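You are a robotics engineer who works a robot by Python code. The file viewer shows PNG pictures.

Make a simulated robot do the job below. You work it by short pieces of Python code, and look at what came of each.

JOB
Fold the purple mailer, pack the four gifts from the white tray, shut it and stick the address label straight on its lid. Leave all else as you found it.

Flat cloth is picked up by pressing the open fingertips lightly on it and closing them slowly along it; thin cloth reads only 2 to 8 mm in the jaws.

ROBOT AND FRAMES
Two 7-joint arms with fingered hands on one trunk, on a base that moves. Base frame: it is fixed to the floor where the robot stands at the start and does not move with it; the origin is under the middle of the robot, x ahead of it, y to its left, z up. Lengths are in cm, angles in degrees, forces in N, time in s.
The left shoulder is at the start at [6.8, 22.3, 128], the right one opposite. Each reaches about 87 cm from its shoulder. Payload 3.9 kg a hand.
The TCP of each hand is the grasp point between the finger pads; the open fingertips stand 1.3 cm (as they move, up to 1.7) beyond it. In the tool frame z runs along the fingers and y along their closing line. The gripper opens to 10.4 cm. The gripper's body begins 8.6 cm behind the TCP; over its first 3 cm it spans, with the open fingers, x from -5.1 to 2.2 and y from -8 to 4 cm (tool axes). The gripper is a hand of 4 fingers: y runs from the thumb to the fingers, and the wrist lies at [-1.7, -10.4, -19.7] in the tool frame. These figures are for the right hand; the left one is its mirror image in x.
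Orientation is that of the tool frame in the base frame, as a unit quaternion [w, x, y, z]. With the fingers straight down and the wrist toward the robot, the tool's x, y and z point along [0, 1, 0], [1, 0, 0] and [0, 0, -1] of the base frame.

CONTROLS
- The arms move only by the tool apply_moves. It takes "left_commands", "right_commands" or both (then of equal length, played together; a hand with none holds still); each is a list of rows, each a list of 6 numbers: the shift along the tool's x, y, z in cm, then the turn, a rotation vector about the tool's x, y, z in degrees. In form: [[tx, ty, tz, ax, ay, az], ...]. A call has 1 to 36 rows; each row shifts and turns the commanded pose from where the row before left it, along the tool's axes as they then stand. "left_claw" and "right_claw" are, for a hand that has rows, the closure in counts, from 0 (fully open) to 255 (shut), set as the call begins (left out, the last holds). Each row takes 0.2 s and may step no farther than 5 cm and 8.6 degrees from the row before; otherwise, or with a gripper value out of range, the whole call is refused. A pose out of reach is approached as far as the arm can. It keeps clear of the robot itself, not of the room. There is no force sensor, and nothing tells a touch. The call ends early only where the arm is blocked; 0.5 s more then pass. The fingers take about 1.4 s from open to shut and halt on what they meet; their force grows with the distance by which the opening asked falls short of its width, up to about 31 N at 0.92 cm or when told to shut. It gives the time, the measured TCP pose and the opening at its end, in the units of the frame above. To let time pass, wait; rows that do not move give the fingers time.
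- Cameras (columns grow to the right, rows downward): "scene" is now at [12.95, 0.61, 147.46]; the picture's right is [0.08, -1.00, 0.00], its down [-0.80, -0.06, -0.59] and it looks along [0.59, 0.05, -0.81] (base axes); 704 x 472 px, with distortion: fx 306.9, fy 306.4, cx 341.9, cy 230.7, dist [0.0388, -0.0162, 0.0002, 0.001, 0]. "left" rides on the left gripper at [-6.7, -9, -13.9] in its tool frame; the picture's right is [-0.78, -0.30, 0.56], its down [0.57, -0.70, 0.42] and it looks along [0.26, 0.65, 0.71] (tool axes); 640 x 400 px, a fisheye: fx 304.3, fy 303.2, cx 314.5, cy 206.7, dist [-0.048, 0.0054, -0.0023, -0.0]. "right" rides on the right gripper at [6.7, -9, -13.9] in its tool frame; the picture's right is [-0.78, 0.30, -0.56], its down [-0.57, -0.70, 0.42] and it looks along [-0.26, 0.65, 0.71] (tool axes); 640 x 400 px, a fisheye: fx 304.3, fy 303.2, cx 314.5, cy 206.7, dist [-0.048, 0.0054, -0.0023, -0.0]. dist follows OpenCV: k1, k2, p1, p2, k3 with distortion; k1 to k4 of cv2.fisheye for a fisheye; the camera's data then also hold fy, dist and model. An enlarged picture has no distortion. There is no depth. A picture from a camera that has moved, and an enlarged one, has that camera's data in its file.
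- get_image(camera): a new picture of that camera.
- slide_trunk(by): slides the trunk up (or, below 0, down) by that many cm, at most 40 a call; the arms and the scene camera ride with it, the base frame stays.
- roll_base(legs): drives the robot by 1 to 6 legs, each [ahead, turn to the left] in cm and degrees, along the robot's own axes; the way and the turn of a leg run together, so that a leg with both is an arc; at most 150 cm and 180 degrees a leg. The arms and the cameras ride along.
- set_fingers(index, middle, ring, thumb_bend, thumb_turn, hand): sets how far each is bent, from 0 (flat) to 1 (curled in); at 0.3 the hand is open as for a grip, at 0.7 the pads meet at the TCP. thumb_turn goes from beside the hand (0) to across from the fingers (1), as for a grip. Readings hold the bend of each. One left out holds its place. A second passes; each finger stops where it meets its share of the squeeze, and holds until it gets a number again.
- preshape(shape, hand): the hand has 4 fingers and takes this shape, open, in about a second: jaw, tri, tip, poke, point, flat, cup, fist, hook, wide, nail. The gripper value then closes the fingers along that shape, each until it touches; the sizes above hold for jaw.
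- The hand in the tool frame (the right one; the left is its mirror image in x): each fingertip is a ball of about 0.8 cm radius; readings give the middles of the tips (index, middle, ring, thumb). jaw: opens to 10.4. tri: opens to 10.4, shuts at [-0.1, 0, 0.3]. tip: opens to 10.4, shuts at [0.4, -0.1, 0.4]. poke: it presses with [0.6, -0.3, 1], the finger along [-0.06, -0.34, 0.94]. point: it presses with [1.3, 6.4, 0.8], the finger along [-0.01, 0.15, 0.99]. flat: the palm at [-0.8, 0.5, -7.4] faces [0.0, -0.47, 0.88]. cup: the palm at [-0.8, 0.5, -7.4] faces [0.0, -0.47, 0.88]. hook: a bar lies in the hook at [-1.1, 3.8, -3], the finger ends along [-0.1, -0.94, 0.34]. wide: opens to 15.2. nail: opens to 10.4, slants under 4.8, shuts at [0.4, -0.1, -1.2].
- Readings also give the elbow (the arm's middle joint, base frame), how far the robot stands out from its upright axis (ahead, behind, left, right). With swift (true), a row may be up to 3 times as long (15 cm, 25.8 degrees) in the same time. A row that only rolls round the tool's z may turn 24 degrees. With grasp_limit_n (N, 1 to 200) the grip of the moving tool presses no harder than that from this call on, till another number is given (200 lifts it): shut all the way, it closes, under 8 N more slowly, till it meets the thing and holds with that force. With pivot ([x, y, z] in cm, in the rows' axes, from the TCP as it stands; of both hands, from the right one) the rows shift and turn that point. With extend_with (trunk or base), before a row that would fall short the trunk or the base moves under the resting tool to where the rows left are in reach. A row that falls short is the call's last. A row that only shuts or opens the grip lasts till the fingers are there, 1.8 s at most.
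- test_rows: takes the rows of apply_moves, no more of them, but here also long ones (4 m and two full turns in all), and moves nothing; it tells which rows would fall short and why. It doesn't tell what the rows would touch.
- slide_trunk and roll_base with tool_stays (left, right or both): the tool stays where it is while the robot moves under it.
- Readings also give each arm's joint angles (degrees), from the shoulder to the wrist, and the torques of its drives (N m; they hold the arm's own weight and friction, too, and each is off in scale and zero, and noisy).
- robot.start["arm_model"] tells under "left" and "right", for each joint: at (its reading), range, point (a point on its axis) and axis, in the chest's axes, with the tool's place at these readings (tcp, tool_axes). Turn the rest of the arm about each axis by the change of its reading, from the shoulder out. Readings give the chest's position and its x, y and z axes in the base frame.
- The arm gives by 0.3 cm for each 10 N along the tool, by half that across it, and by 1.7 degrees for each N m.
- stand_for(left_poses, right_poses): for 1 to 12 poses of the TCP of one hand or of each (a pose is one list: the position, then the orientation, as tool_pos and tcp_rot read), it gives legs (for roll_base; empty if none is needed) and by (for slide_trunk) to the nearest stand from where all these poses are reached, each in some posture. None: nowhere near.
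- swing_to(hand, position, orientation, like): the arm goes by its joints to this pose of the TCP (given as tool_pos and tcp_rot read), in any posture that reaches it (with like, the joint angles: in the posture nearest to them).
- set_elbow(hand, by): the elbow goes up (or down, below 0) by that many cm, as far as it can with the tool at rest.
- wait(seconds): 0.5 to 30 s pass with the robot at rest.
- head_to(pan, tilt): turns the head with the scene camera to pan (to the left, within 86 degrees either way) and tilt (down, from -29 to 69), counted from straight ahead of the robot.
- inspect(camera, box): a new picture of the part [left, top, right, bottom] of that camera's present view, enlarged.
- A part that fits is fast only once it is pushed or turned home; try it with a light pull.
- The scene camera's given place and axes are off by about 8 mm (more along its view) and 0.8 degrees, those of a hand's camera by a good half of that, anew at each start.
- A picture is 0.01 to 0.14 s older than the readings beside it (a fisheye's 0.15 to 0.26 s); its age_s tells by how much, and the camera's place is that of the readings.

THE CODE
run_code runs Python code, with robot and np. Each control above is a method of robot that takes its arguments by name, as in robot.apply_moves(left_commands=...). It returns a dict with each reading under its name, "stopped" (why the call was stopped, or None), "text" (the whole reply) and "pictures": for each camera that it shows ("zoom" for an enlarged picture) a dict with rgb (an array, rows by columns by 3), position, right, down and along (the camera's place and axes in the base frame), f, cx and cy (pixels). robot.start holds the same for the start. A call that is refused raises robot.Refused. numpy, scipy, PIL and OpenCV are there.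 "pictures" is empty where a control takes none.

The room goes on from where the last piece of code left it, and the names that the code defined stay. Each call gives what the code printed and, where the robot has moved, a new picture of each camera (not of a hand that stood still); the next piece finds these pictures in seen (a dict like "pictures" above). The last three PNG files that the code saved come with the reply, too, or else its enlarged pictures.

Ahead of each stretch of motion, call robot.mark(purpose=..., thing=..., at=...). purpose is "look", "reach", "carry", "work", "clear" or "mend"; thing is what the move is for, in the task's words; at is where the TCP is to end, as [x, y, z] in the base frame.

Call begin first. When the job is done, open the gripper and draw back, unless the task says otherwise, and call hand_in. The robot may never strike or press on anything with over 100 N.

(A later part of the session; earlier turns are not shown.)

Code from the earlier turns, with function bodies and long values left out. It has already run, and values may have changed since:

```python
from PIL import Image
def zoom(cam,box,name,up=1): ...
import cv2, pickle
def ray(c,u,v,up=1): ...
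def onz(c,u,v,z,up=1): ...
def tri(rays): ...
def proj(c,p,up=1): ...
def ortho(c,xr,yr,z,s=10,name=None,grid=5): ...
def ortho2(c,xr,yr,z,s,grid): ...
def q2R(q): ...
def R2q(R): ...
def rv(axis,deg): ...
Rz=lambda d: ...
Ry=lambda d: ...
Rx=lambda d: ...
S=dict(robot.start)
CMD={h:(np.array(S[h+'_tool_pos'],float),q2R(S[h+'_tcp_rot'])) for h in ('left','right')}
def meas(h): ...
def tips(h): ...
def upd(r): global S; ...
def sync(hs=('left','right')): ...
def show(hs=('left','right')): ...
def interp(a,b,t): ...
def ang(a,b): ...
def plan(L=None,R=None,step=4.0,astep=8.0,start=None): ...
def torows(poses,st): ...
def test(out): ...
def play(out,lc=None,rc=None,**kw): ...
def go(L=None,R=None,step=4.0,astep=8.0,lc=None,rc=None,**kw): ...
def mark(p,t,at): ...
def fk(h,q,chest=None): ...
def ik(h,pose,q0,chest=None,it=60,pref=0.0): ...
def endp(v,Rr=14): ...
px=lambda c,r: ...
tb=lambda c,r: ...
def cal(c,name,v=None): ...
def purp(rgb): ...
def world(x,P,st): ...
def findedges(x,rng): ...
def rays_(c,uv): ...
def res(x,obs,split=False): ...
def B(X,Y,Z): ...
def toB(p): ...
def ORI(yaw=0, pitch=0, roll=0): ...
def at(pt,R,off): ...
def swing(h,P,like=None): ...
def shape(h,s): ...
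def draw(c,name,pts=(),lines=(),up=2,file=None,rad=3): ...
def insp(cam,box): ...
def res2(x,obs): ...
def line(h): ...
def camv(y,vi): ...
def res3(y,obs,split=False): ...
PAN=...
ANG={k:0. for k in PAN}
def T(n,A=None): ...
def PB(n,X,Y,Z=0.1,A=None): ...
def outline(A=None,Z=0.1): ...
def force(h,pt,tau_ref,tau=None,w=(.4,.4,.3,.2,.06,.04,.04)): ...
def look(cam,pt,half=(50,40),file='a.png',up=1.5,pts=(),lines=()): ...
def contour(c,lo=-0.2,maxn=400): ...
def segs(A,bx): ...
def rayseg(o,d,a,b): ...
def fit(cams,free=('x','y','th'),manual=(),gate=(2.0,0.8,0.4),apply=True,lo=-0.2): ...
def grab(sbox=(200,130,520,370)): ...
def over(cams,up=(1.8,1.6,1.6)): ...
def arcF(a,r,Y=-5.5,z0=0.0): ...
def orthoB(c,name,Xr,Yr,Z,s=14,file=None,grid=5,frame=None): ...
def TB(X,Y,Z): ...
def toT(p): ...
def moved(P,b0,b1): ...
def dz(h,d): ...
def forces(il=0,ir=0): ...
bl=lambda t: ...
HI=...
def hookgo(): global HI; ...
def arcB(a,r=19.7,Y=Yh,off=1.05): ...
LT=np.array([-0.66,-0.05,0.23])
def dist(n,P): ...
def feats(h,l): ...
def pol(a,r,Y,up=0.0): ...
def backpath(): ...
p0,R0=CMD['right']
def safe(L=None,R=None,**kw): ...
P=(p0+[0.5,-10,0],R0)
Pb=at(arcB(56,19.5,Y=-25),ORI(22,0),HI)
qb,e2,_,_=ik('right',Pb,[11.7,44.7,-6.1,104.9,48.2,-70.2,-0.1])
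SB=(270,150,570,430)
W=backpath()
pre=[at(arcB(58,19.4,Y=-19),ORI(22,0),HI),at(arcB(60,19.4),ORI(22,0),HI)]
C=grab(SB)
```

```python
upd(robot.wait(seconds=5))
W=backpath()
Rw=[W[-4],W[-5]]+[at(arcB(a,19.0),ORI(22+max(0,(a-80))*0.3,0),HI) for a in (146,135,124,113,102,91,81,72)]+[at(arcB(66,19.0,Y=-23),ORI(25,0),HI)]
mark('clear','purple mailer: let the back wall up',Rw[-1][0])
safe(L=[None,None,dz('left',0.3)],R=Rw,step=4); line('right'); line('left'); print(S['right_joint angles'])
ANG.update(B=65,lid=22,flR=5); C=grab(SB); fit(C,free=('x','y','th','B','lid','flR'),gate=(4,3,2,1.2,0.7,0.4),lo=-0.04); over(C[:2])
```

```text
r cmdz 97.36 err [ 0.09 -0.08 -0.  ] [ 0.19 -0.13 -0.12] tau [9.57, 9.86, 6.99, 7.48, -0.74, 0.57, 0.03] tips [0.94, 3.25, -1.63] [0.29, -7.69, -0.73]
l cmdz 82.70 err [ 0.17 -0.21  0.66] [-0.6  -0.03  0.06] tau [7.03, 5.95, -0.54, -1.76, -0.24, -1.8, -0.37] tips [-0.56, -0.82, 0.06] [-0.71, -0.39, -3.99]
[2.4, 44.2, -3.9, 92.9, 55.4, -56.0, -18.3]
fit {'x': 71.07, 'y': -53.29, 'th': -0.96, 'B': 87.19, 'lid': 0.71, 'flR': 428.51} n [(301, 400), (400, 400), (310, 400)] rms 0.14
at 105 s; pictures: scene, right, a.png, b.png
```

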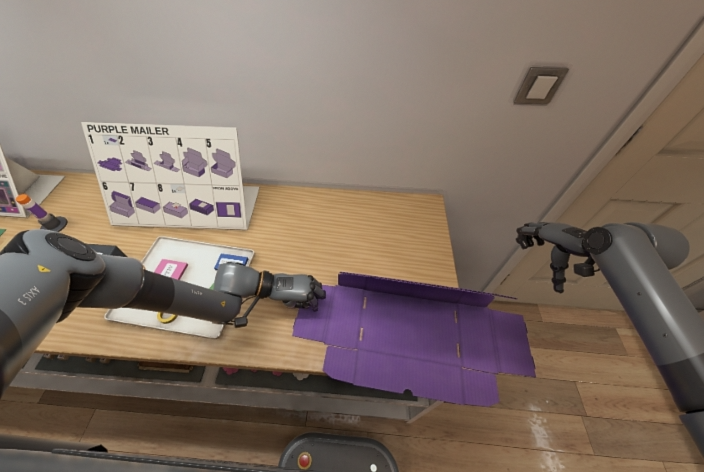

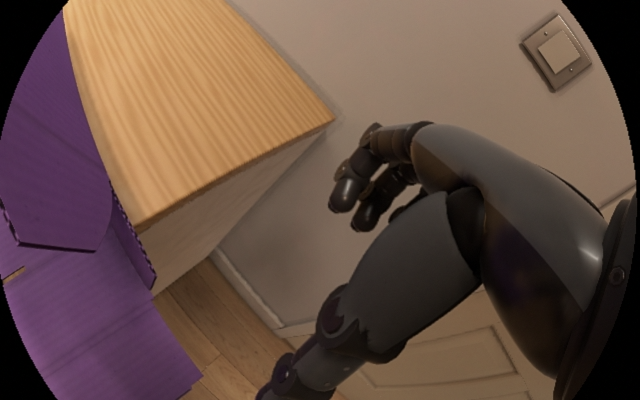

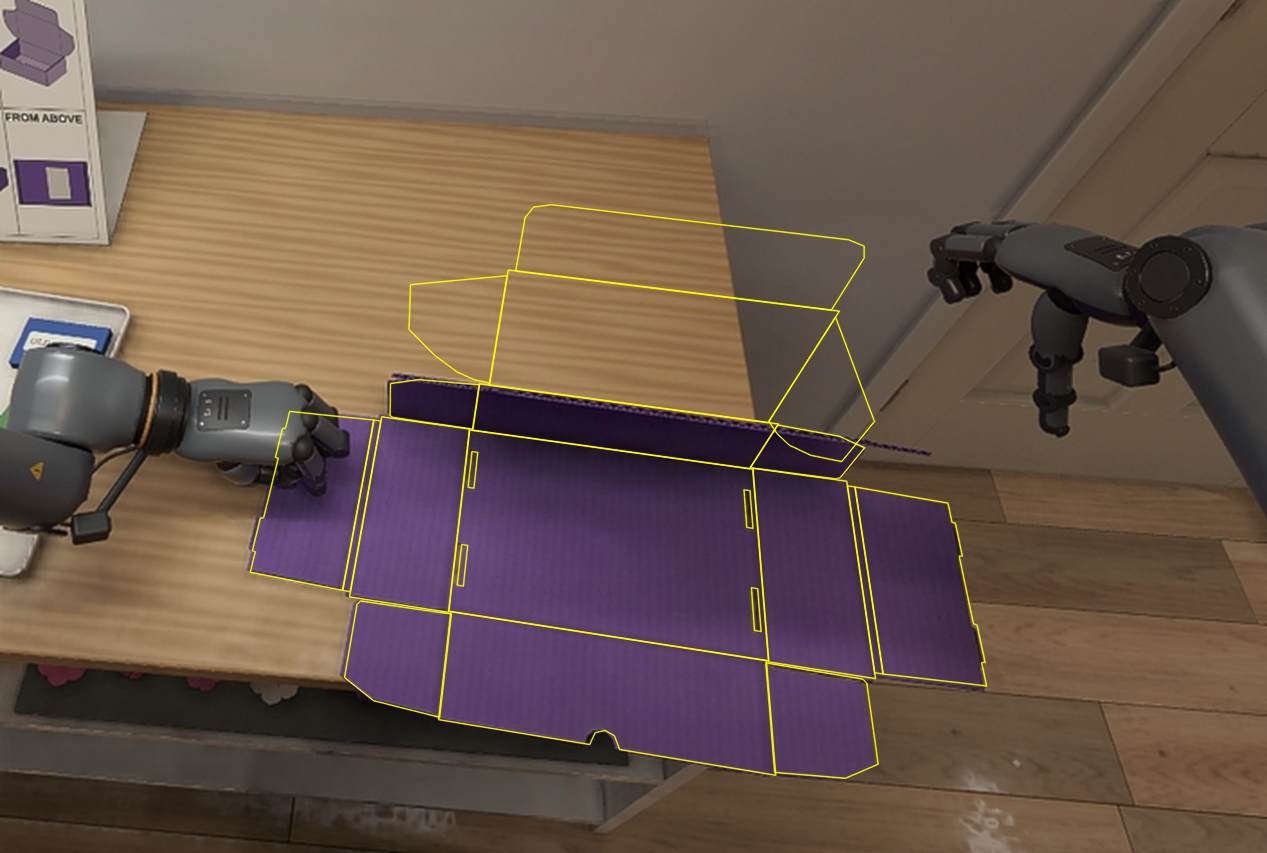

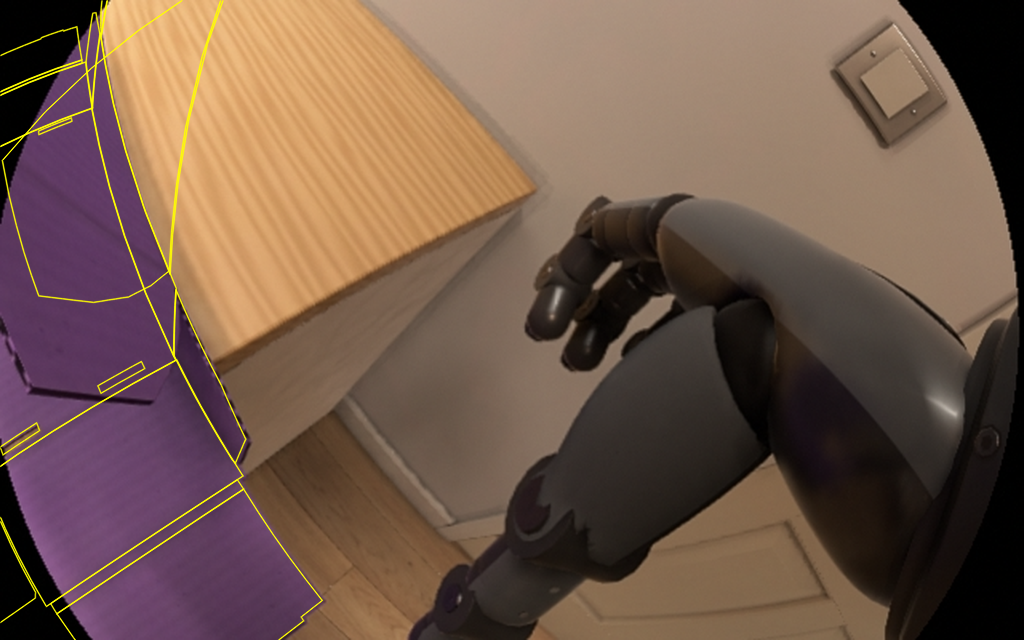

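```python
ANG.update(B=87,lid=33,flR=3); fit(C,free=('x','y','th','B','lid'),gate=(1.2,0.7,0.4),lo=-0.04)
RL=ORI(-85,28); TBall=np.array([0.0,-2.6,-1.15]); RR=ORI(40,28)
def arcF(a,r=6.5,Y=-3,off=1.0):
    a=np.radians(a); return B(-7.92-r*np.cos(a)-off*np.sin(a),Y,0.1+r*np.sin(a)-off*np.cos(a))
Lw=[dz('left',2.6),at(B(-0.3,6,2.6),RL,LT),at(B(-0.3,6,0.15),RL,LT)]
Rw=[at(B(-3,-32,14),ORI(40,10),TBall),at(B(-17.5,-10,5),RR,TBall),at(B(-17.6,-4,1.5),RR,TBall),at(B(-17.3,-3.5,-1.1),RR,TBall),at(B(-14.5,-3,-1.05),RR,TBall)]
Fw=[at(arcF(a,Y=-3-1.5*a/135),RR,TBall) for a in range(10,131,15)]
print(test(plan(L=Lw,R=Rw))); print(test(plan(L=Lw,R=Rw+Fw)))
```

```text
fit {'x': 71.07, 'y': -53.3, 'th': -0.93, 'B': 87.13, 'lid': 33.2} n [(305, 400), (400, 400), (351, 400)] rms 0.13 
every row is in reach
left fingertips at the last pose, as now bent (base frame): [[70.9, -46.6, 82.0], [72.5, -44.7, 86.2], [74.3, -43.9, 86.9], [70.7, -45.1, 85.8]]
right fingertips at the last pose, as now bent (base frame): [[59.8, -52.1, 84.1], [61.7, -53.3, 83.8], [62.5, -55.5, 84.0], [53.0, -58.5, 78.2]]
every row is in reach
left fingertips at the last pose, as now bent (base frame): [[70.9, -46.6, 82.0], [72.5, -44.7, 86.2], [74.3, -43.9, 86.9], [70.7, -45.1, 85.8]]
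right fingertips at the last pose, as now bent (base frame): [[69.8, -53.7, 90.9], [71.6, -54.9, 90.6], [72.4, -57.1, 90.7], [63.0, -60.1, 84.9]]
at 105 s; pictures: scene
```

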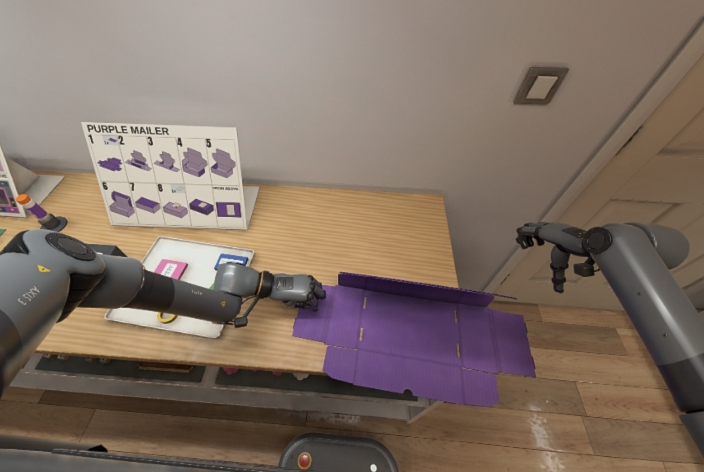

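```python
from scipy.optimize import brentq
from matplotlib.path import Path as MPath
```

```text
Traceback (most recent call last):
  File "code64", line 3, in <module>
    from matplotlib.path import Path as MPath
ModuleNotFoundError: No module named 'matplotlib'
at 105 s; pictures: none, as the robot has not moved
```

```python
from scipy.optimize import brentq
def chain(base,tip,L,angs,sign):
    base=np.array(base,float); tip=np.array(tip,float); d=np.hypot(*(tip-base)[1:])
    def pts(b):
        a1,a2=angs(b); th=np.radians([0,a1,a1+a2])*sign
        return np.cumsum(np.c_[np.sin(th),np.cos(th)]*np.array(L)[:,None],0)
    f=lambda b: np.linalg.norm(pts(b)[-1])-d
    b=0 if f(0)<=0 else (brentq(f,0,1) if f(1)<0 else 1)
    P=pts(b); e=(tip-base)[1:]; rot=np.arctan2(e[0],e[1])-np.arctan2(P[-1,0],P[-1,1]); c,s=np.cos(rot),np.sin(rot)
    P=np.c_[P[:,0]*c+P[:,1]*s,-P[:,0]*s+P[:,1]*c]*d/np.linalg.norm(P[-1])
    fr=np.cumsum(L)/sum(L)
    return [base]+[np.r_[base[0]+(tip[0]-base[0])*fr[i],base[1:]+P[i]] for i in range(3)]
def handmodel(h,tp=None):
    tp=np.array(tp if tp is not None else S[h+'_fingertips'],float).copy(); sg=1 if h=='right' else -1; tp[:,0]*=sg; sp=[]
    def cap(n,a,b,r0,r1,k=None):
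        a=np.array(a,float);b=np.array(b,float); k=k or max(2,int(np.linalg.norm(b-a)/(0.7*min(r0,r1)))+1)
        for t in np.linspace(0,1,k): sp.append((n,a+(b-a)*t,r0+(r1-r0)*t))
    for n,m,t in zip(('idx','mid','rng'),((1.2,2.9,-8.0),(-1.15,2.8,-7.6),(-3.5,2.5,-8.2)),tp[:3]):
        c=chain(m,t,(4.75,2.6,1.65),lambda b:(120*b,90*b),-1)
        cap(n+'1',c[0],c[1],1.15,0.98); cap(n+'2',c[1],c[2],0.98,0.88); cap(n+'3',c[2],c[3],0.85,0.85)
    c=chain((0.5,-3.3,-10.0),tp[3],(5.1,3.45,2.15),lambda b:(max(20*b,140*b-60),min(88,170*b)),1)
    cap('th0',c[0],c[1],1.9,1.4); cap('th1',c[1],c[2],1.2,1.08); e=(c[3]-c[2])/np.linalg.norm(c[3]-c[2]); cap('th2',c[2],c[3]+0.2*e,1.0,0.87)
    for xx in (0.8,-1.4,-3.6): cap('palm',(xx,2.0,-8.9),(-1.7+(xx+1.4)*0.6,-4.2,-14.6),1.45,2.0)
    cap('wrist',(-1.7,-5.6,-16.0),(-1.7,-10.4,-19.7),3.2,4.6,3); sp.append(('cam',np.array([7.0,-9.8,-14.8]),2.3)); cap('cam',(1,-6,-16.5),(6,-9.8,-15.5),0.8,0.8)
    P=np.array([s[1] for s in sp]); P[:,0]*=sg
    return [s[0] for s in sp],P,np.array([s[2] for s in sp])
def pdist(n,Pb,A=None):
    R,t=T(n,A); q=(Pb-t)@R; poly=np.array(PAN[n][3],np.float32)
    d=np.array([-cv2.pointPolygonTest(poly,(float(a),float(b)),True) for a,b in q[:,:2]])
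    return np.hypot(np.maximum(d,0),np.maximum(abs(q[:,2]-0.1)-0.1,0))
def clear(h,pose,A=None,hm=None,lim=0.5,skip=()):
    N,P,r=hm or handmodel(h); Pb=toB(pose[0]+P@pose[1].T); out={}
    for n in PAN:
        if n in skip: continue
        d=pdist(n,Pb,A)-r
        for i in np.where(d<lim)[0]:
            k=n+':'+N[i]; out[k]=round(float(min(out.get(k,9),d[i])),1)
    Pt=toT(pose[0]+P@pose[1].T); d=np.linalg.norm(np.maximum(np.c_[-17.6-Pt[:,0],-28.5-Pt[:,1],Pt[:,2]],0),axis=1)-r
    for i in np.where(d<lim)[0]:
        k='table:'+N[i]; out[k]=round(float(min(out.get(k,9),d[i])),1)
    return out
def hh(pl,pr,hl=None,hr=None):
    Nl,Pl,rl=hl or handmodel('left'); Nr,Pr,rr=hr or handmodel('right')
    d=np.linalg.norm((pl[0]+Pl@pl[1].T)[:,None]-(pr[0]+Pr@pr[1].T)[None],axis=2)-rl[:,None]-rr[None]; i,j=np.unravel_index(d.argmin(),d.shape)
    return round(float(d[i,j]),1),Nl[i],Nr[j]
def drawhand(c,name,h,file,up=1.5):
    N,P,r=handmodel(h); p,R=meas(h); Pw=p+P@R.T; im=draw(c,name,up=up); cc=cal(c,name); uv=proj(cc,Pw,up); dd=(Pw-cc['position'])@cc['along']
    for u,d_,r_ in zip(uv,dd,r):
        if d_>2: cv2.circle(im,(int(u[0]),int(u[1])),int(r_/d_*c['f']*up),(255,255,0),1)
    Image.fromarray(im).save(file)
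drawhand(insp('scene',[180,240,350,350]),'scene','left','a.png'); drawhand(insp('scene',[490,200,650,310]),'scene','right','b.png')
NAIL=[[1.01,2.57,-1.21],[-1.05,-0.27,-4.45],[-2.97,-0.72,-5.41],[0.05,-2.76,-1.29]]; hn=handmodel('right',NAIL)
for P in plan(L=Lw)['left']: print('L',clear('left',P,skip=('floor',)))
for P in plan(R=Rw)['right']: print('R',clear('right',P,hm=hn))
for a,P in zip(range(10,131,15),Fw):
    A=dict(ANG,F=a); print(a,clear('right',P,A,hn),clear('left',Lw[-1],A,skip=('floor',)),hh(Lw[-1],P,None,hn))
```

```text
L {}
L {}
L {}
L {'flL:palm': 0.3}
L {'flL:palm': 0.2}
L {'lid:palm': 0.4, 'flL:palm': -0.0, 'flL:wrist': -0.2}
L {'table:idx3': -0.8}
R {}
R {}
R {}
R {}
R {}
R {}
R {}
R {}
R {}
R {}
R {}
R {}
R {}
R {'F:idx3': 0.3}
R {'F:idx3': 0.4, 'F:th1': -0.0, 'F:th2': 0.1}
10 {'F:th1': 0.1, 'F:th2': -0.1} {'table:idx3': -0.8} (9.3, 'idx1', 'idx1')
25 {'F:th1': 0.5, 'F:th2': -0.1} {'table:idx3': -0.8} (9.2, 'idx1', 'idx1')
40 {'F:th2': -0.0} {'table:idx3': -0.8} (8.7, 'idx1', 'idx2')
55 {'F:th2': -0.0} {'table:idx3': -0.8} (8.0, 'idx1', 'idx2')
70 {'F:th2': 0.0} {'table:idx3': -0.8} (7.1, 'idx1', 'idx2')
85 {'F:th2': 0.1} {'table:idx3': -0.8} (6.3, 'idx1', 'idx2')
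100 {'F:th2': 0.1} {'table:idx3': -0.8} (5.6, 'idx1', 'idx2')
115 {'F:th2': 0.1} {'table:idx3': -0.8} (5.2, 'idx1', 'idx2')
130 {'F:th2': 0.1} {'FeL:th0': 0.5, 'table:idx3': -0.8} (5.1, 'idx1', 'idx2')
at 105 s; pictures: a.png, b.png
```

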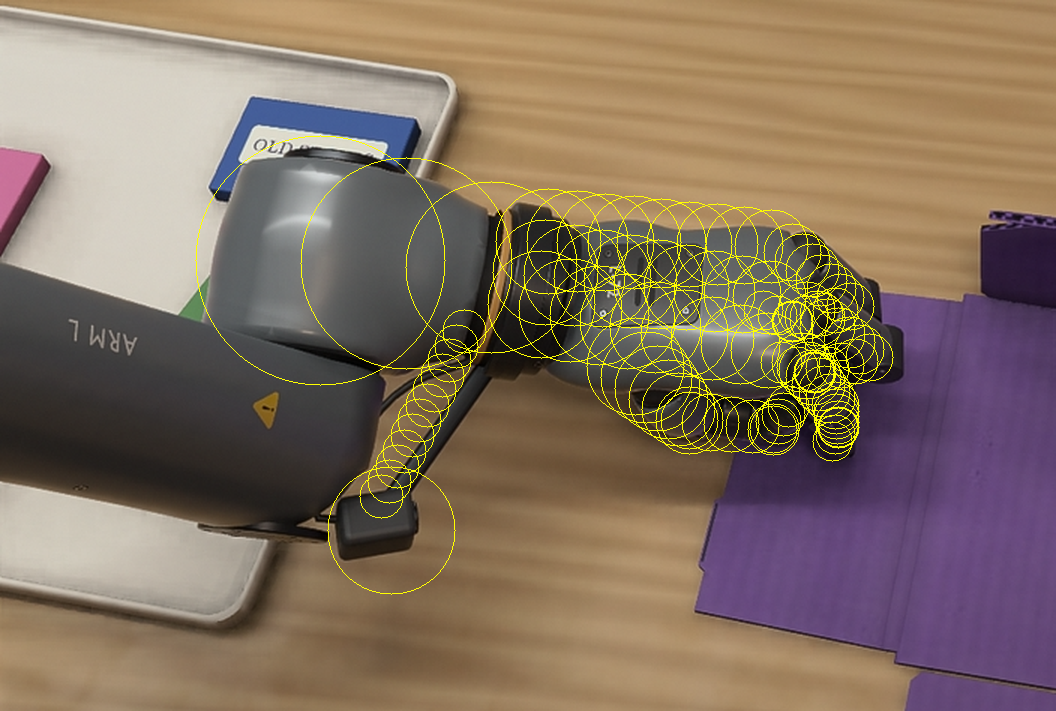

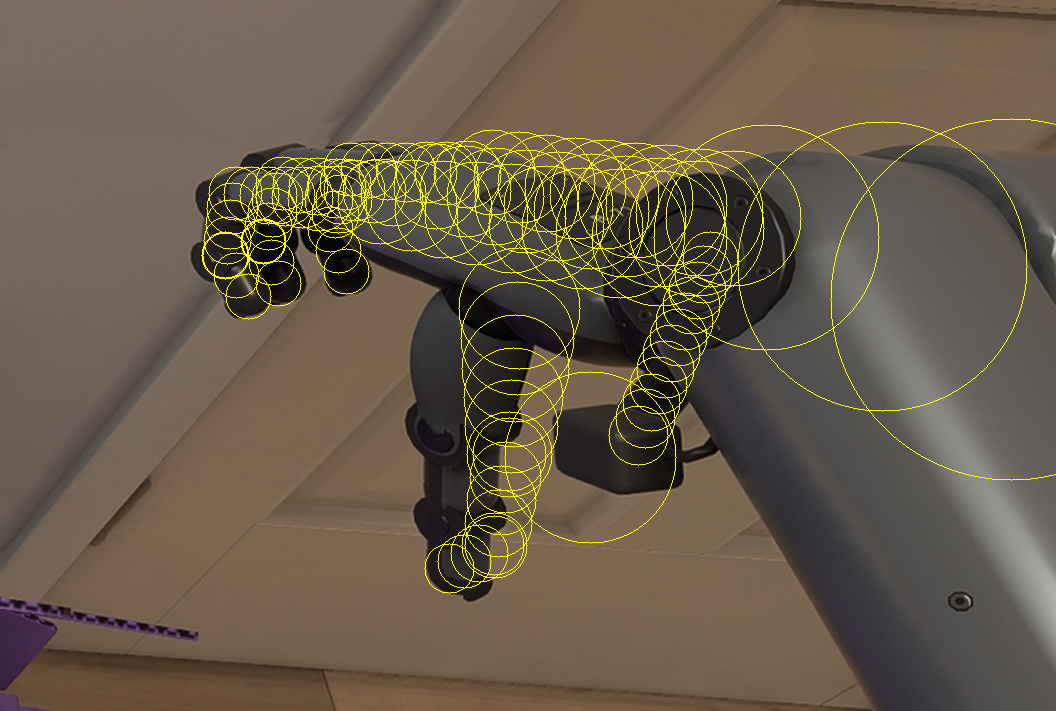

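```python
Lw=[dz('left',2.6),at(B(-0.9,8,2.2),RL,LT),at(B(-0.5,6,0.15),RL,LT)]
mark('reach','purple mailer: thumb under the front wall',Rw[-1][0])
shape('right','nail')
safe(L=[Lw[0],Lw[1],at(B(-0.5,6,1.3),RL,LT),Lw[2]],R=Rw[:4],step=[4.5,4,2,1.0],rc=160); line('left'); print(S['right_fingertips'])
Fw=[at(arcF(a,Y=-3-1.5*a/135),RR,TBall) for a in range(10,131,15)]+[at(arcF(134,Y=-4.5),RR,TBall)]
mark('work','purple mailer: fold the front wall over',Fw[-1][0])
safe(R=Rw[4:]+Fw,step=1.8); line('right'); line('left')
ANG.update(F=133); C=grab(SB); fit(C,free=('x','y','th','F','B','lid'),gate=(1.2,0.7,0.4),lo=-0.04); over(C)
```

```text
l cmdz 82.38 err [-0.   -0.06  0.75] [-0.75  0.25 -0.12] tau [8.56, 2.3, 0.98, 0.22, -0.31, -1.49, -0.33] tips [-0.7, -0.04, 0.26] [-0.55, -0.38, -3.99]
[[0.99, 2.6, -1.13], [-1.11, -0.25, -4.61], [-3.03, -0.73, -5.42], [0.0, -2.83, -1.33]]
r cmdz 87.68 err [0.16 0.08 0.21] [0.21 0.02 0.07] tau [2.96, 2.59, 3.24, 8.78, -0.39, 0.62, -0.07] tips [0.99, 2.6, -1.13] [0.0, -2.59, -1.35]
l cmdz 82.38 err [ 0.39 -0.23  0.72] [-0.75  0.17  0.02] tau [6.38, 0.8, -0.77, 1.29, -0.73, -0.94, -0.09] tips [-0.66, 0.17, 0.46] [-0.69, -0.38, -3.95]
fit {'x': 71.76, 'y': -53.57, 'th': 2.48, 'F': 125.23, 'B': 77.58, 'lid': 50.42} n [(223, 400), (363, 400), (376, 400)] rms 0.12
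at 114 s; pictures: scene, right, left, a.png, b.png, c.png
```

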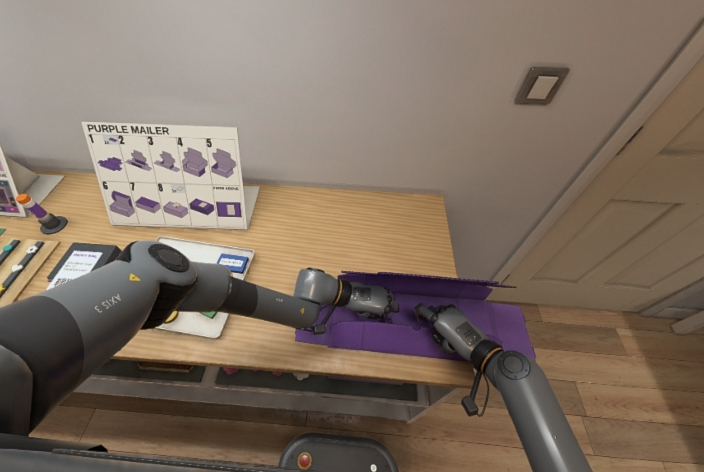

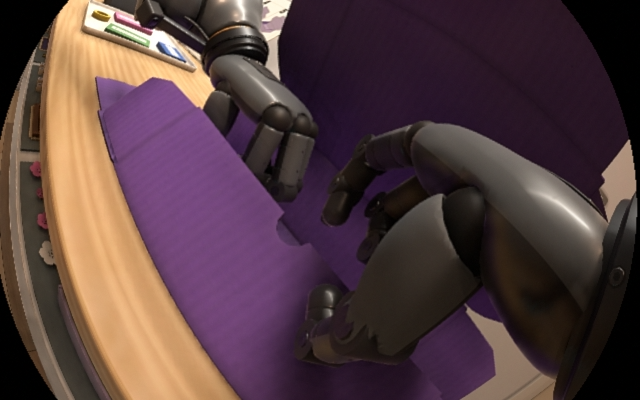

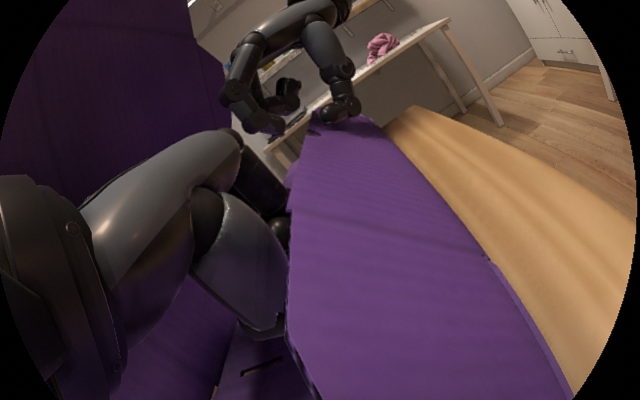

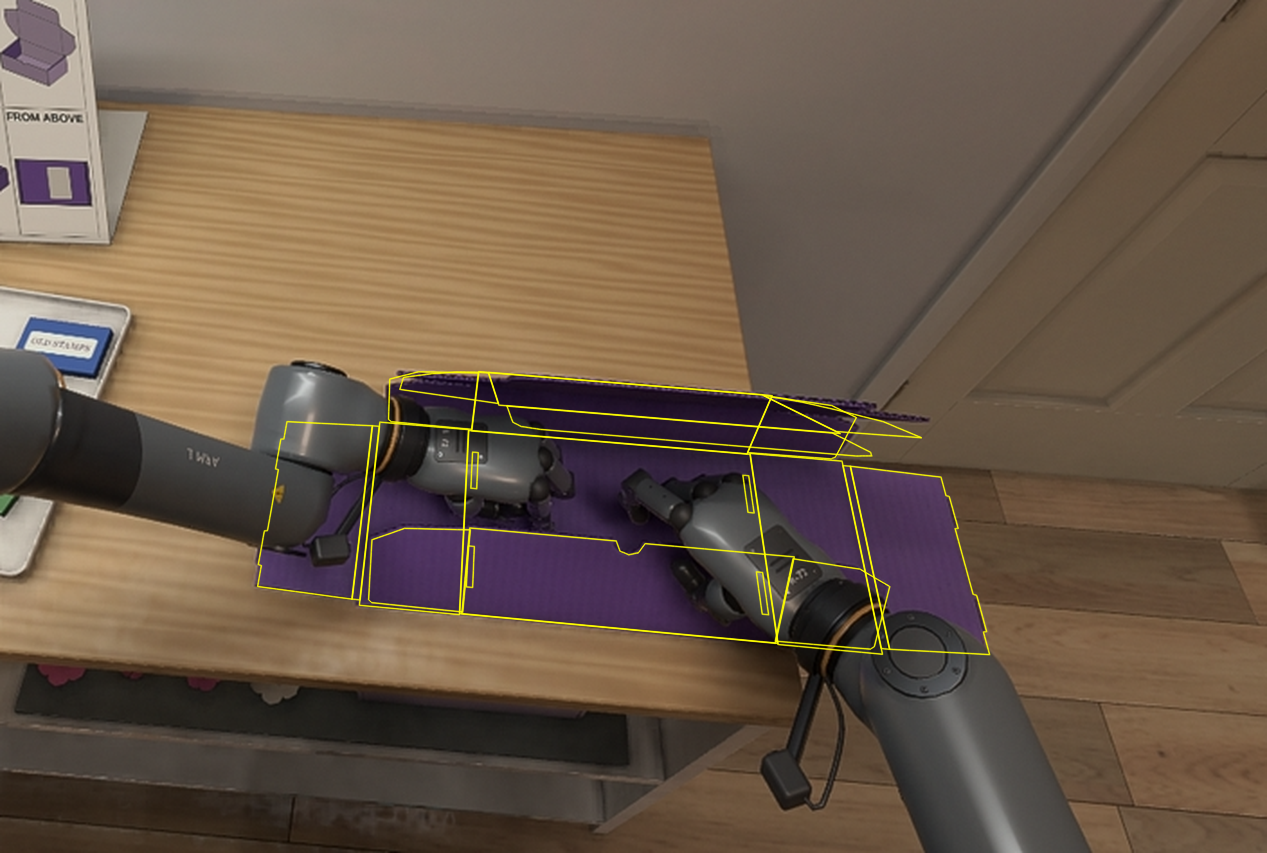

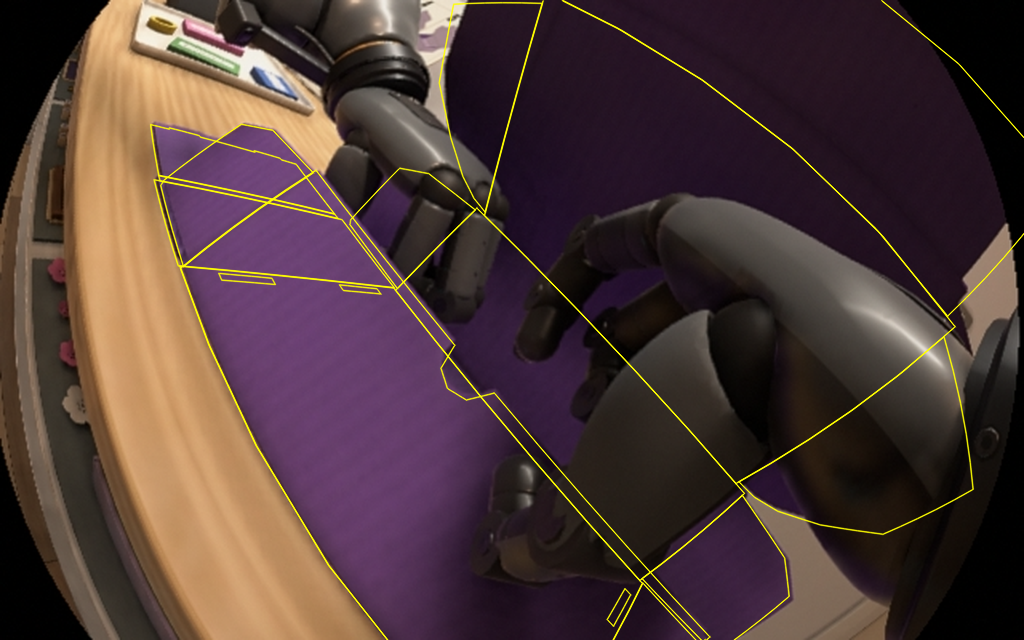

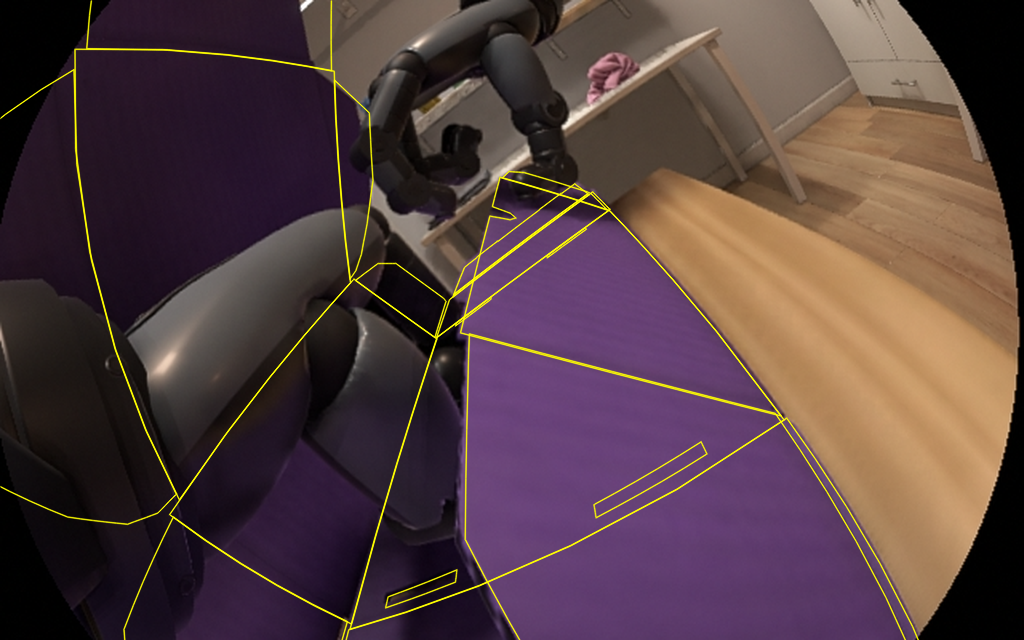

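```python
ANG.update(B=86,lid=33); fit(C,free=('x','y','th','F'),gate=(0.7,0.4),lo=-0.2)
tb_=toB(meas('right')[0]+meas('right')[1]@TBall); print(tb_, dist('F',meas('right')[0]+meas('right')[1]@TBall))
RR=CMD['right'][1]; Yc=tb_[1]
safe(R=[at(arcF(138,6.3,Yc,0.95),RR,TBall)],step=0.6); line('right'); line('left')
C=grab(SB); fit(C,free=('x','y','th','F'),gate=(1.2,0.7,0.4))
upd(robot.wait(seconds=5))
mark('clear','purple mailer: let the front wall up',at(arcF(60,6.5,Yc),RR,TBall)[0])
safe(R=[at(arcF(a,6.5,Yc),RR,TBall) for a in (122,106,90,74,58)],step=2); line('right')
ANG.update(F=78); C=grab(SB); fit(C,free=('x','y','th','F'),gate=(2,1.2,0.7,0.4),lo=-0.04); over(C)
```

```text
fit {'x': 71.72, 'y': -53.51, 'th': 2.57, 'F': 124.17} n [(295, 400), (371, 400), (400, 400)] rms 0.12 
[-4.86 -3.93  5.68] [-14.26  -3.93  -0.5 ]
r cmdz 87.23 err [-0.13  0.01  0.19] [ 0.17 -0.05 -0.06] tau [3.64, 3.35, 3.81, 8.02, -0.51, 0.76, -0.19] tips [0.99, 2.6, -1.13] [0.13, -2.9, -1.34]
l cmdz 82.38 err [ 0.39 -0.23  0.72] [-0.63  0.06  0.05] tau [6.22, 0.69, -0.74, 1.65, -0.75, -0.87, -0.09] tips [-0.66, 0.17, 0.46] [-0.69, -0.38, -3.95]
fit {'x': 71.76, 'y': -53.52, 'th': 2.68, 'F': 129.09} n [(311, 400), (329, 400), (400, 400)] rms 0.18 
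r cmdz 87.29 err [-0.14  0.11  0.1 ] [ 0.11 -0.18  0.02] tau [-1.35, 3.7, 2.7, 6.9, -0.4, 0.23, -0.05] tips [0.99, 2.6, -1.13] [0.0, -2.83, -1.36]
fit {'x': 71.68, 'y': -53.5, 'th': 2.43, 'F': 71.66} n [(198, 400), (296, 400), (326, 400)] rms 0.13
at 121 s; pictures: scene, right, a.png, b.png, c.png
```

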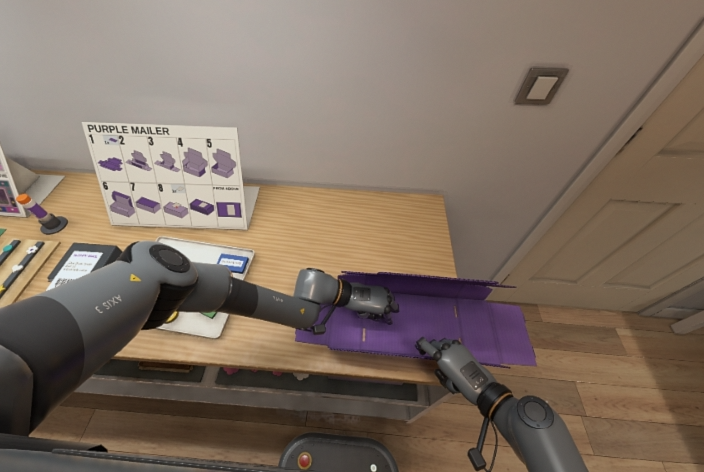

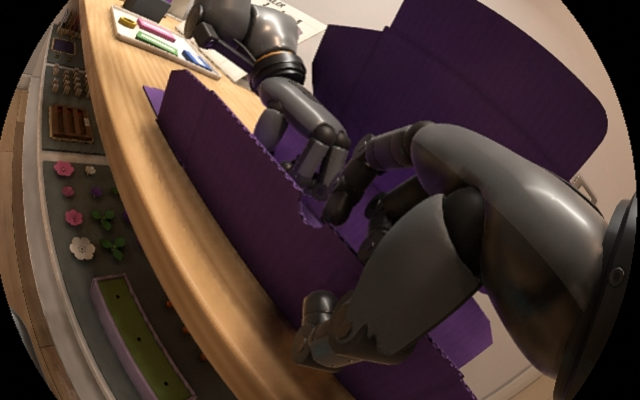

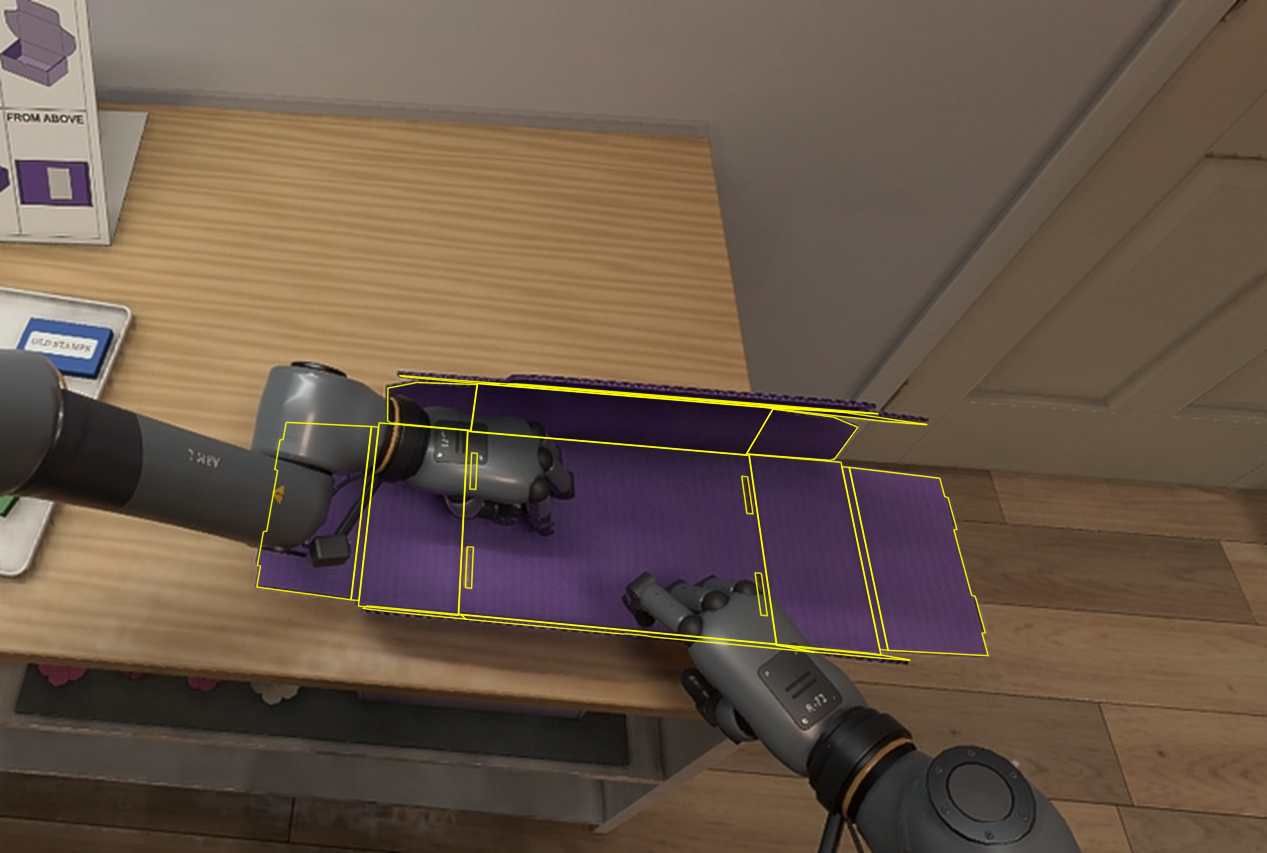

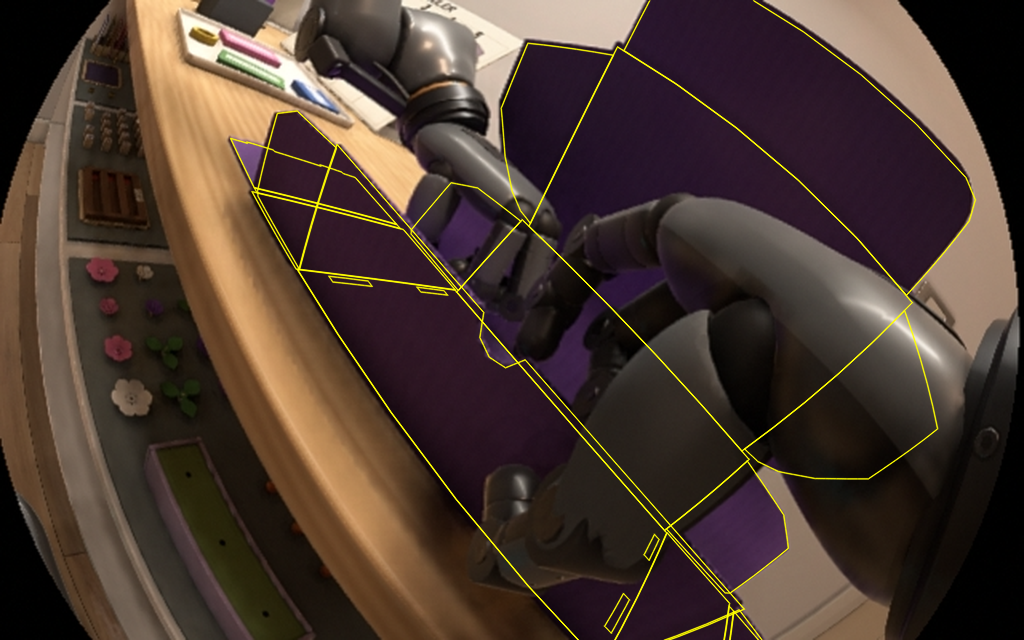

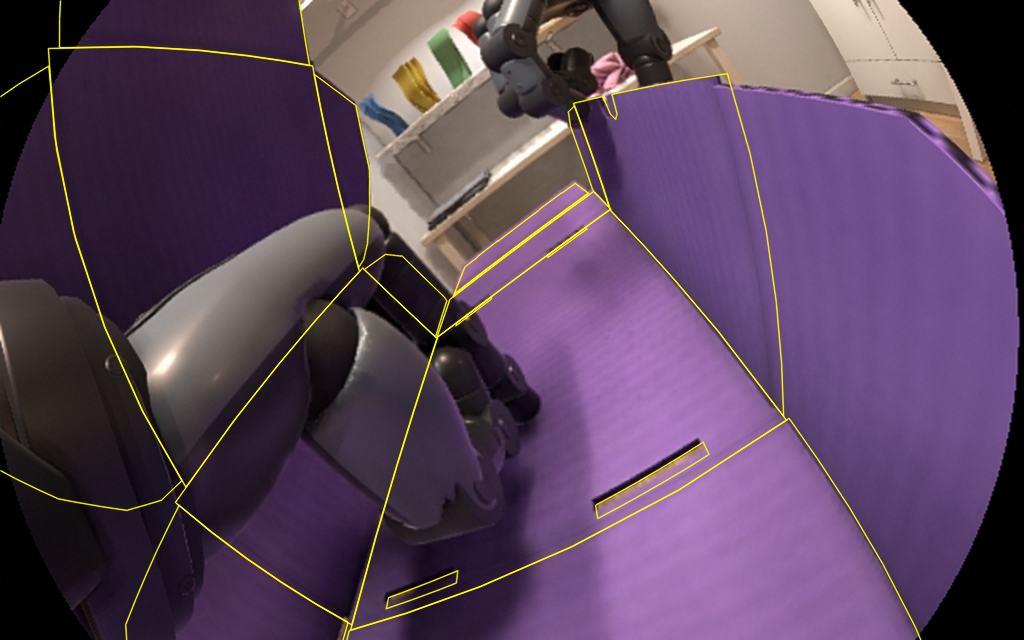

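```python
RE=ORI(90,-3)
P0_=(B(-11.5,-30,6.5),RE)
Rw=[at(arcF(50,8.0,Yc-3,2.0),RR,TBall),(B(-13.5,-19,9.5),ORI(62,15)),P0_]
for P in plan(R=Rw)['right']: print(clear('right',P))
print(test(plan(R=Rw)))
```

```text
{'F:idx2': 0.2, 'F:idx3': -0.1, 'F:mid1': 0.5, 'F:mid2': 0.5}
{}
{}
{}
{}
{}
{}
{}
{}
{}
every row is in reach
right fingertips at the last pose, as now bent (base frame): [[60.3, -81.3, 89.4], [62.6, -83.9, 93.2], [64.5, -84.2, 93.9], [61.6, -86.7, 89.9]]
at 121 s; pictures: scene
```

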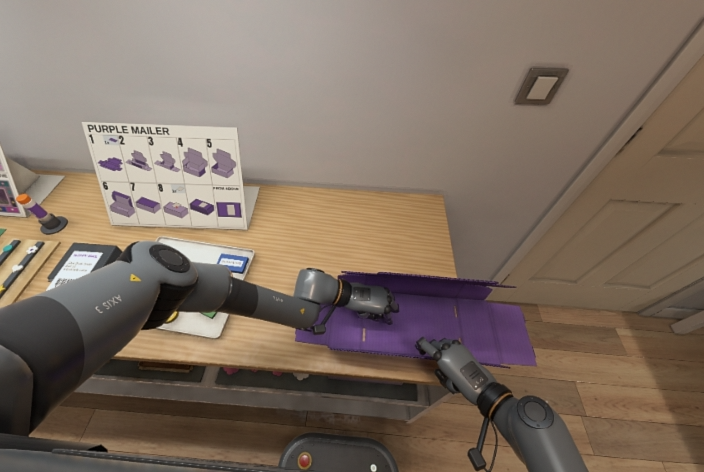

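```python
Rw=[(CMD['right'][0]+[-0.5,-1.5,3],CMD['right'][1]),(B(-13.5,-19,10.5),ORI(62,15)),(B(-10.6,-31,4.5),RE)]
print([clear('right',P) for P in plan(R=Rw)['right']])
mark('reach','purple mailer: front right ear',Rw[-1][0])
safe(R=Rw); upd(robot.set_fingers(index=0.0,hand='right')); show(['right'])
C=grab(SB); fit(C,free=('x','y','th','F','B'),gate=(1.2,0.7,0.4),lo=-0.04); over(C[:2])
```

```text
[{}, {}, {}, {}, {}, {}, {}, {}, {}, {}]
right tcp [ 62.57 -84.9   86.51] err [0.17 0.02 0.01] [ 0.01  0.17 -0.14] w 7.09 fingers bend [0.36, 0.93, 0.95, 0.42, 1.0] 
   q [-11.4, 53.1, -4.5, 83.1, 89.1, -78.1, -105.2] elbow [34.58, -84.68, 122.53] 
   tau [5.16, 12.1, 7.15, 5.27, -0.08, -0.33, -0.02] 
   tips [[1.22, 5.57, -0.64], [-1.07, -0.32, -4.47], [-3.03, -0.73, -5.42], [0.0, -2.83, -1.36]]
fit {'x': 71.7, 'y': -53.47, 'th': 2.54, 'F': 70.39, 'B': 85.07} n [(275, 400), (287, 400), (323, 400)] rms 0.15
at 125 s; pictures: scene, right, a.png, b.png
```

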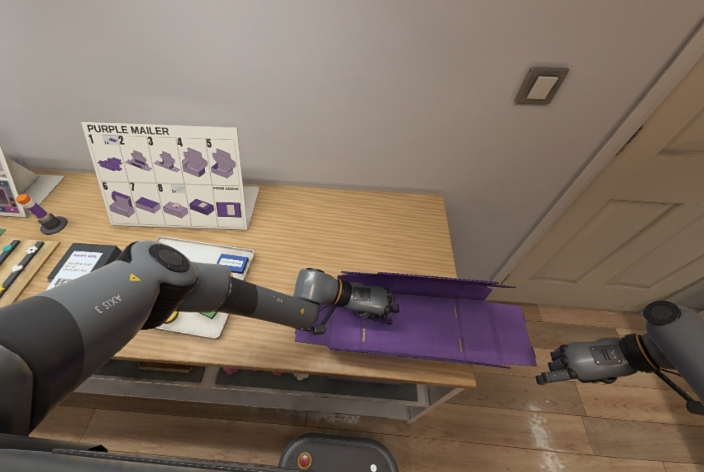

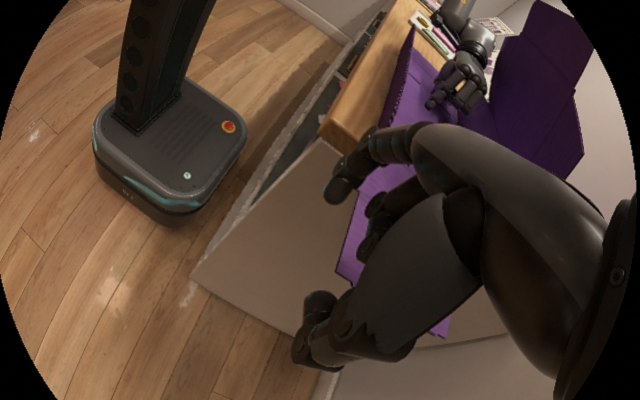

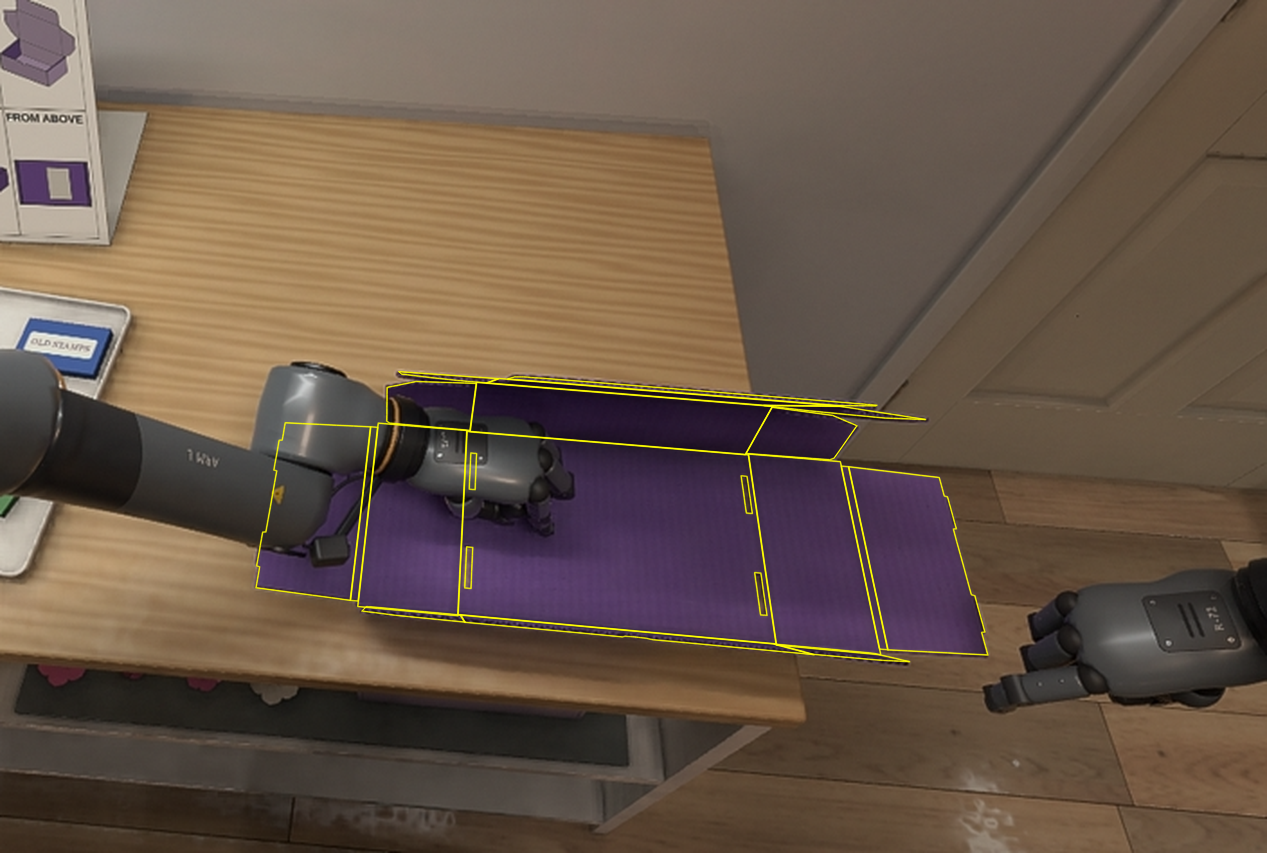

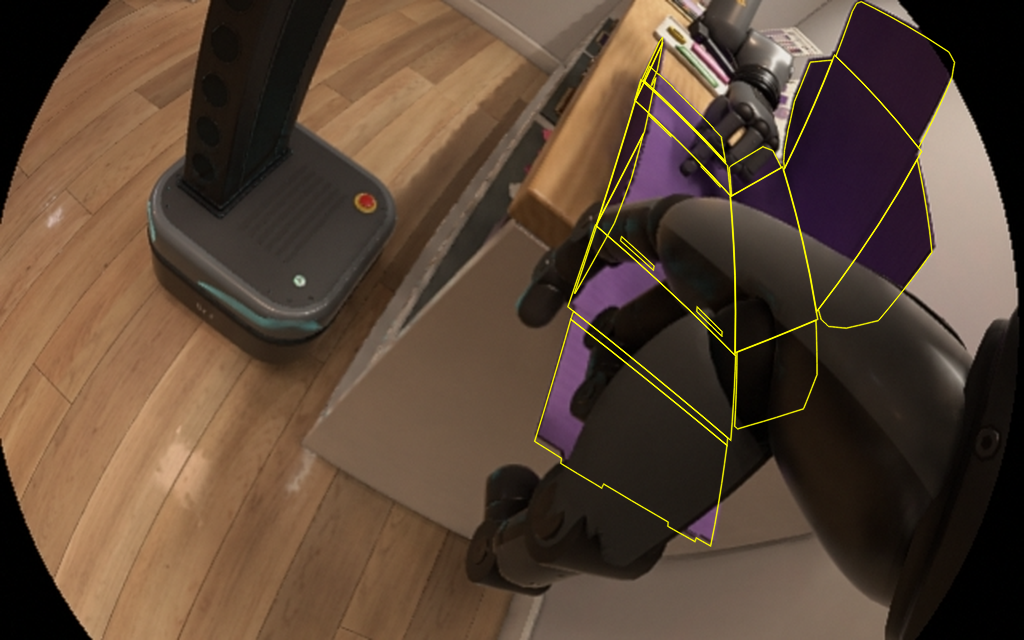

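```python
safe(R=[(B(-10.4,-30,2.0),RE)],step=0.7); print(S['right_bend'],S['right_fingertips'])
FI=np.array(S['right_fingertips'][0])
def earpt(n,phi,wall,r=6.2,h=2.8,off=0.95):
    A=dict(ANG); A[n]=phi; A[n[0]]=wall; sx=-1 if n[0]=='F' else 1; sy=1 if n[2]=='L' else -1
    return B(*PB(n,sx*(7.92+h),sy*(12.08+r),-off+0.1,A)),A
def earpath(n,wall,Rr,tip,phis,h0=3.2,h1=2.2,**kw):
    out=[]
    for ph in phis:
        p_,A=earpt(n,ph,wall,h=h0+(h1-h0)*max(0,ph)/135,**kw); out.append((at(p_,Rr,tip),A))
    return out
EP=earpath('FeR',72,RE,FI,(-8,10,28,46,64,82,100,118,132,142))
for P,A in EP: print(A['FeR'],toB(P[0]+P[1]@FI),clear('right',P,A),hh(CMD['left'],P))
print(test(plan(R=[e[0] for e in EP])))
```

```text
[0.07, 0.93, 0.95, 0.4, 1.0] [[1.54, 9.04, -1.99], [-1.07, -0.32, -4.47], [-3.03, -0.73, -5.42], [0.0, -2.83, -1.36]]
-8 [-10.62 -18.09   2.59] {'FeR:idx1': -0.0, 'FeR:idx2': -0.9, 'FeR:idx3': -0.6} (23.9, 'idx2', 'idx3')
10 [ -8.76 -18.35   3.12] {'FeR:idx1': 0.0, 'FeR:idx2': -0.8, 'FeR:idx3': -0.5} (23.5, 'idx2', 'idx3')
28 [ -6.88 -18.     3.58] {'FeR:idx1': 0.2, 'FeR:idx2': -0.4, 'FeR:idx3': -0.3} (22.7, 'idx2', 'idx3')
46 [ -5.2  -17.08   3.99] {'FeR:idx2': -0.1, 'FeR:idx3': -0.1} (21.3, 'mid1', 'idx3')
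64 [ -3.88 -15.66   4.28] {'FeR:idx2': 0.1, 'FeR:idx3': -0.0} (19.6, 'mid1', 'idx3')
82 [ -3.03 -13.9    4.42] {'FeR:idx2': 0.3, 'FeR:idx3': -0.0} (17.7, 'mid1', 'idx3')
100 [ -2.73 -11.96   4.37] {'FeR:idx2': 0.5, 'FeR:idx3': 0.0} (15.8, 'mid1', 'idx3')
118 [ -3.03 -10.04   4.14] {'FeR:idx3': -0.0} (14.0, 'mid1', 'idx3')
132 [-3.63 -8.67  3.83] {'FeR:idx3': -0.0} (12.8, 'mid1', 'idx3')
142 [-4.25 -7.81  3.55] {'FeR:idx3': 0.0} (12.1, 'idx2', 'idx3')
every row is in reach
right fingertips at the last pose, as now bent (base frame): [[67.8, -61.5, 85.5], [70.9, -70.5, 88.5], [72.8, -70.8, 89.4], [69.9, -73.2, 85.4]]
at 127 s; pictures: scene, right
```

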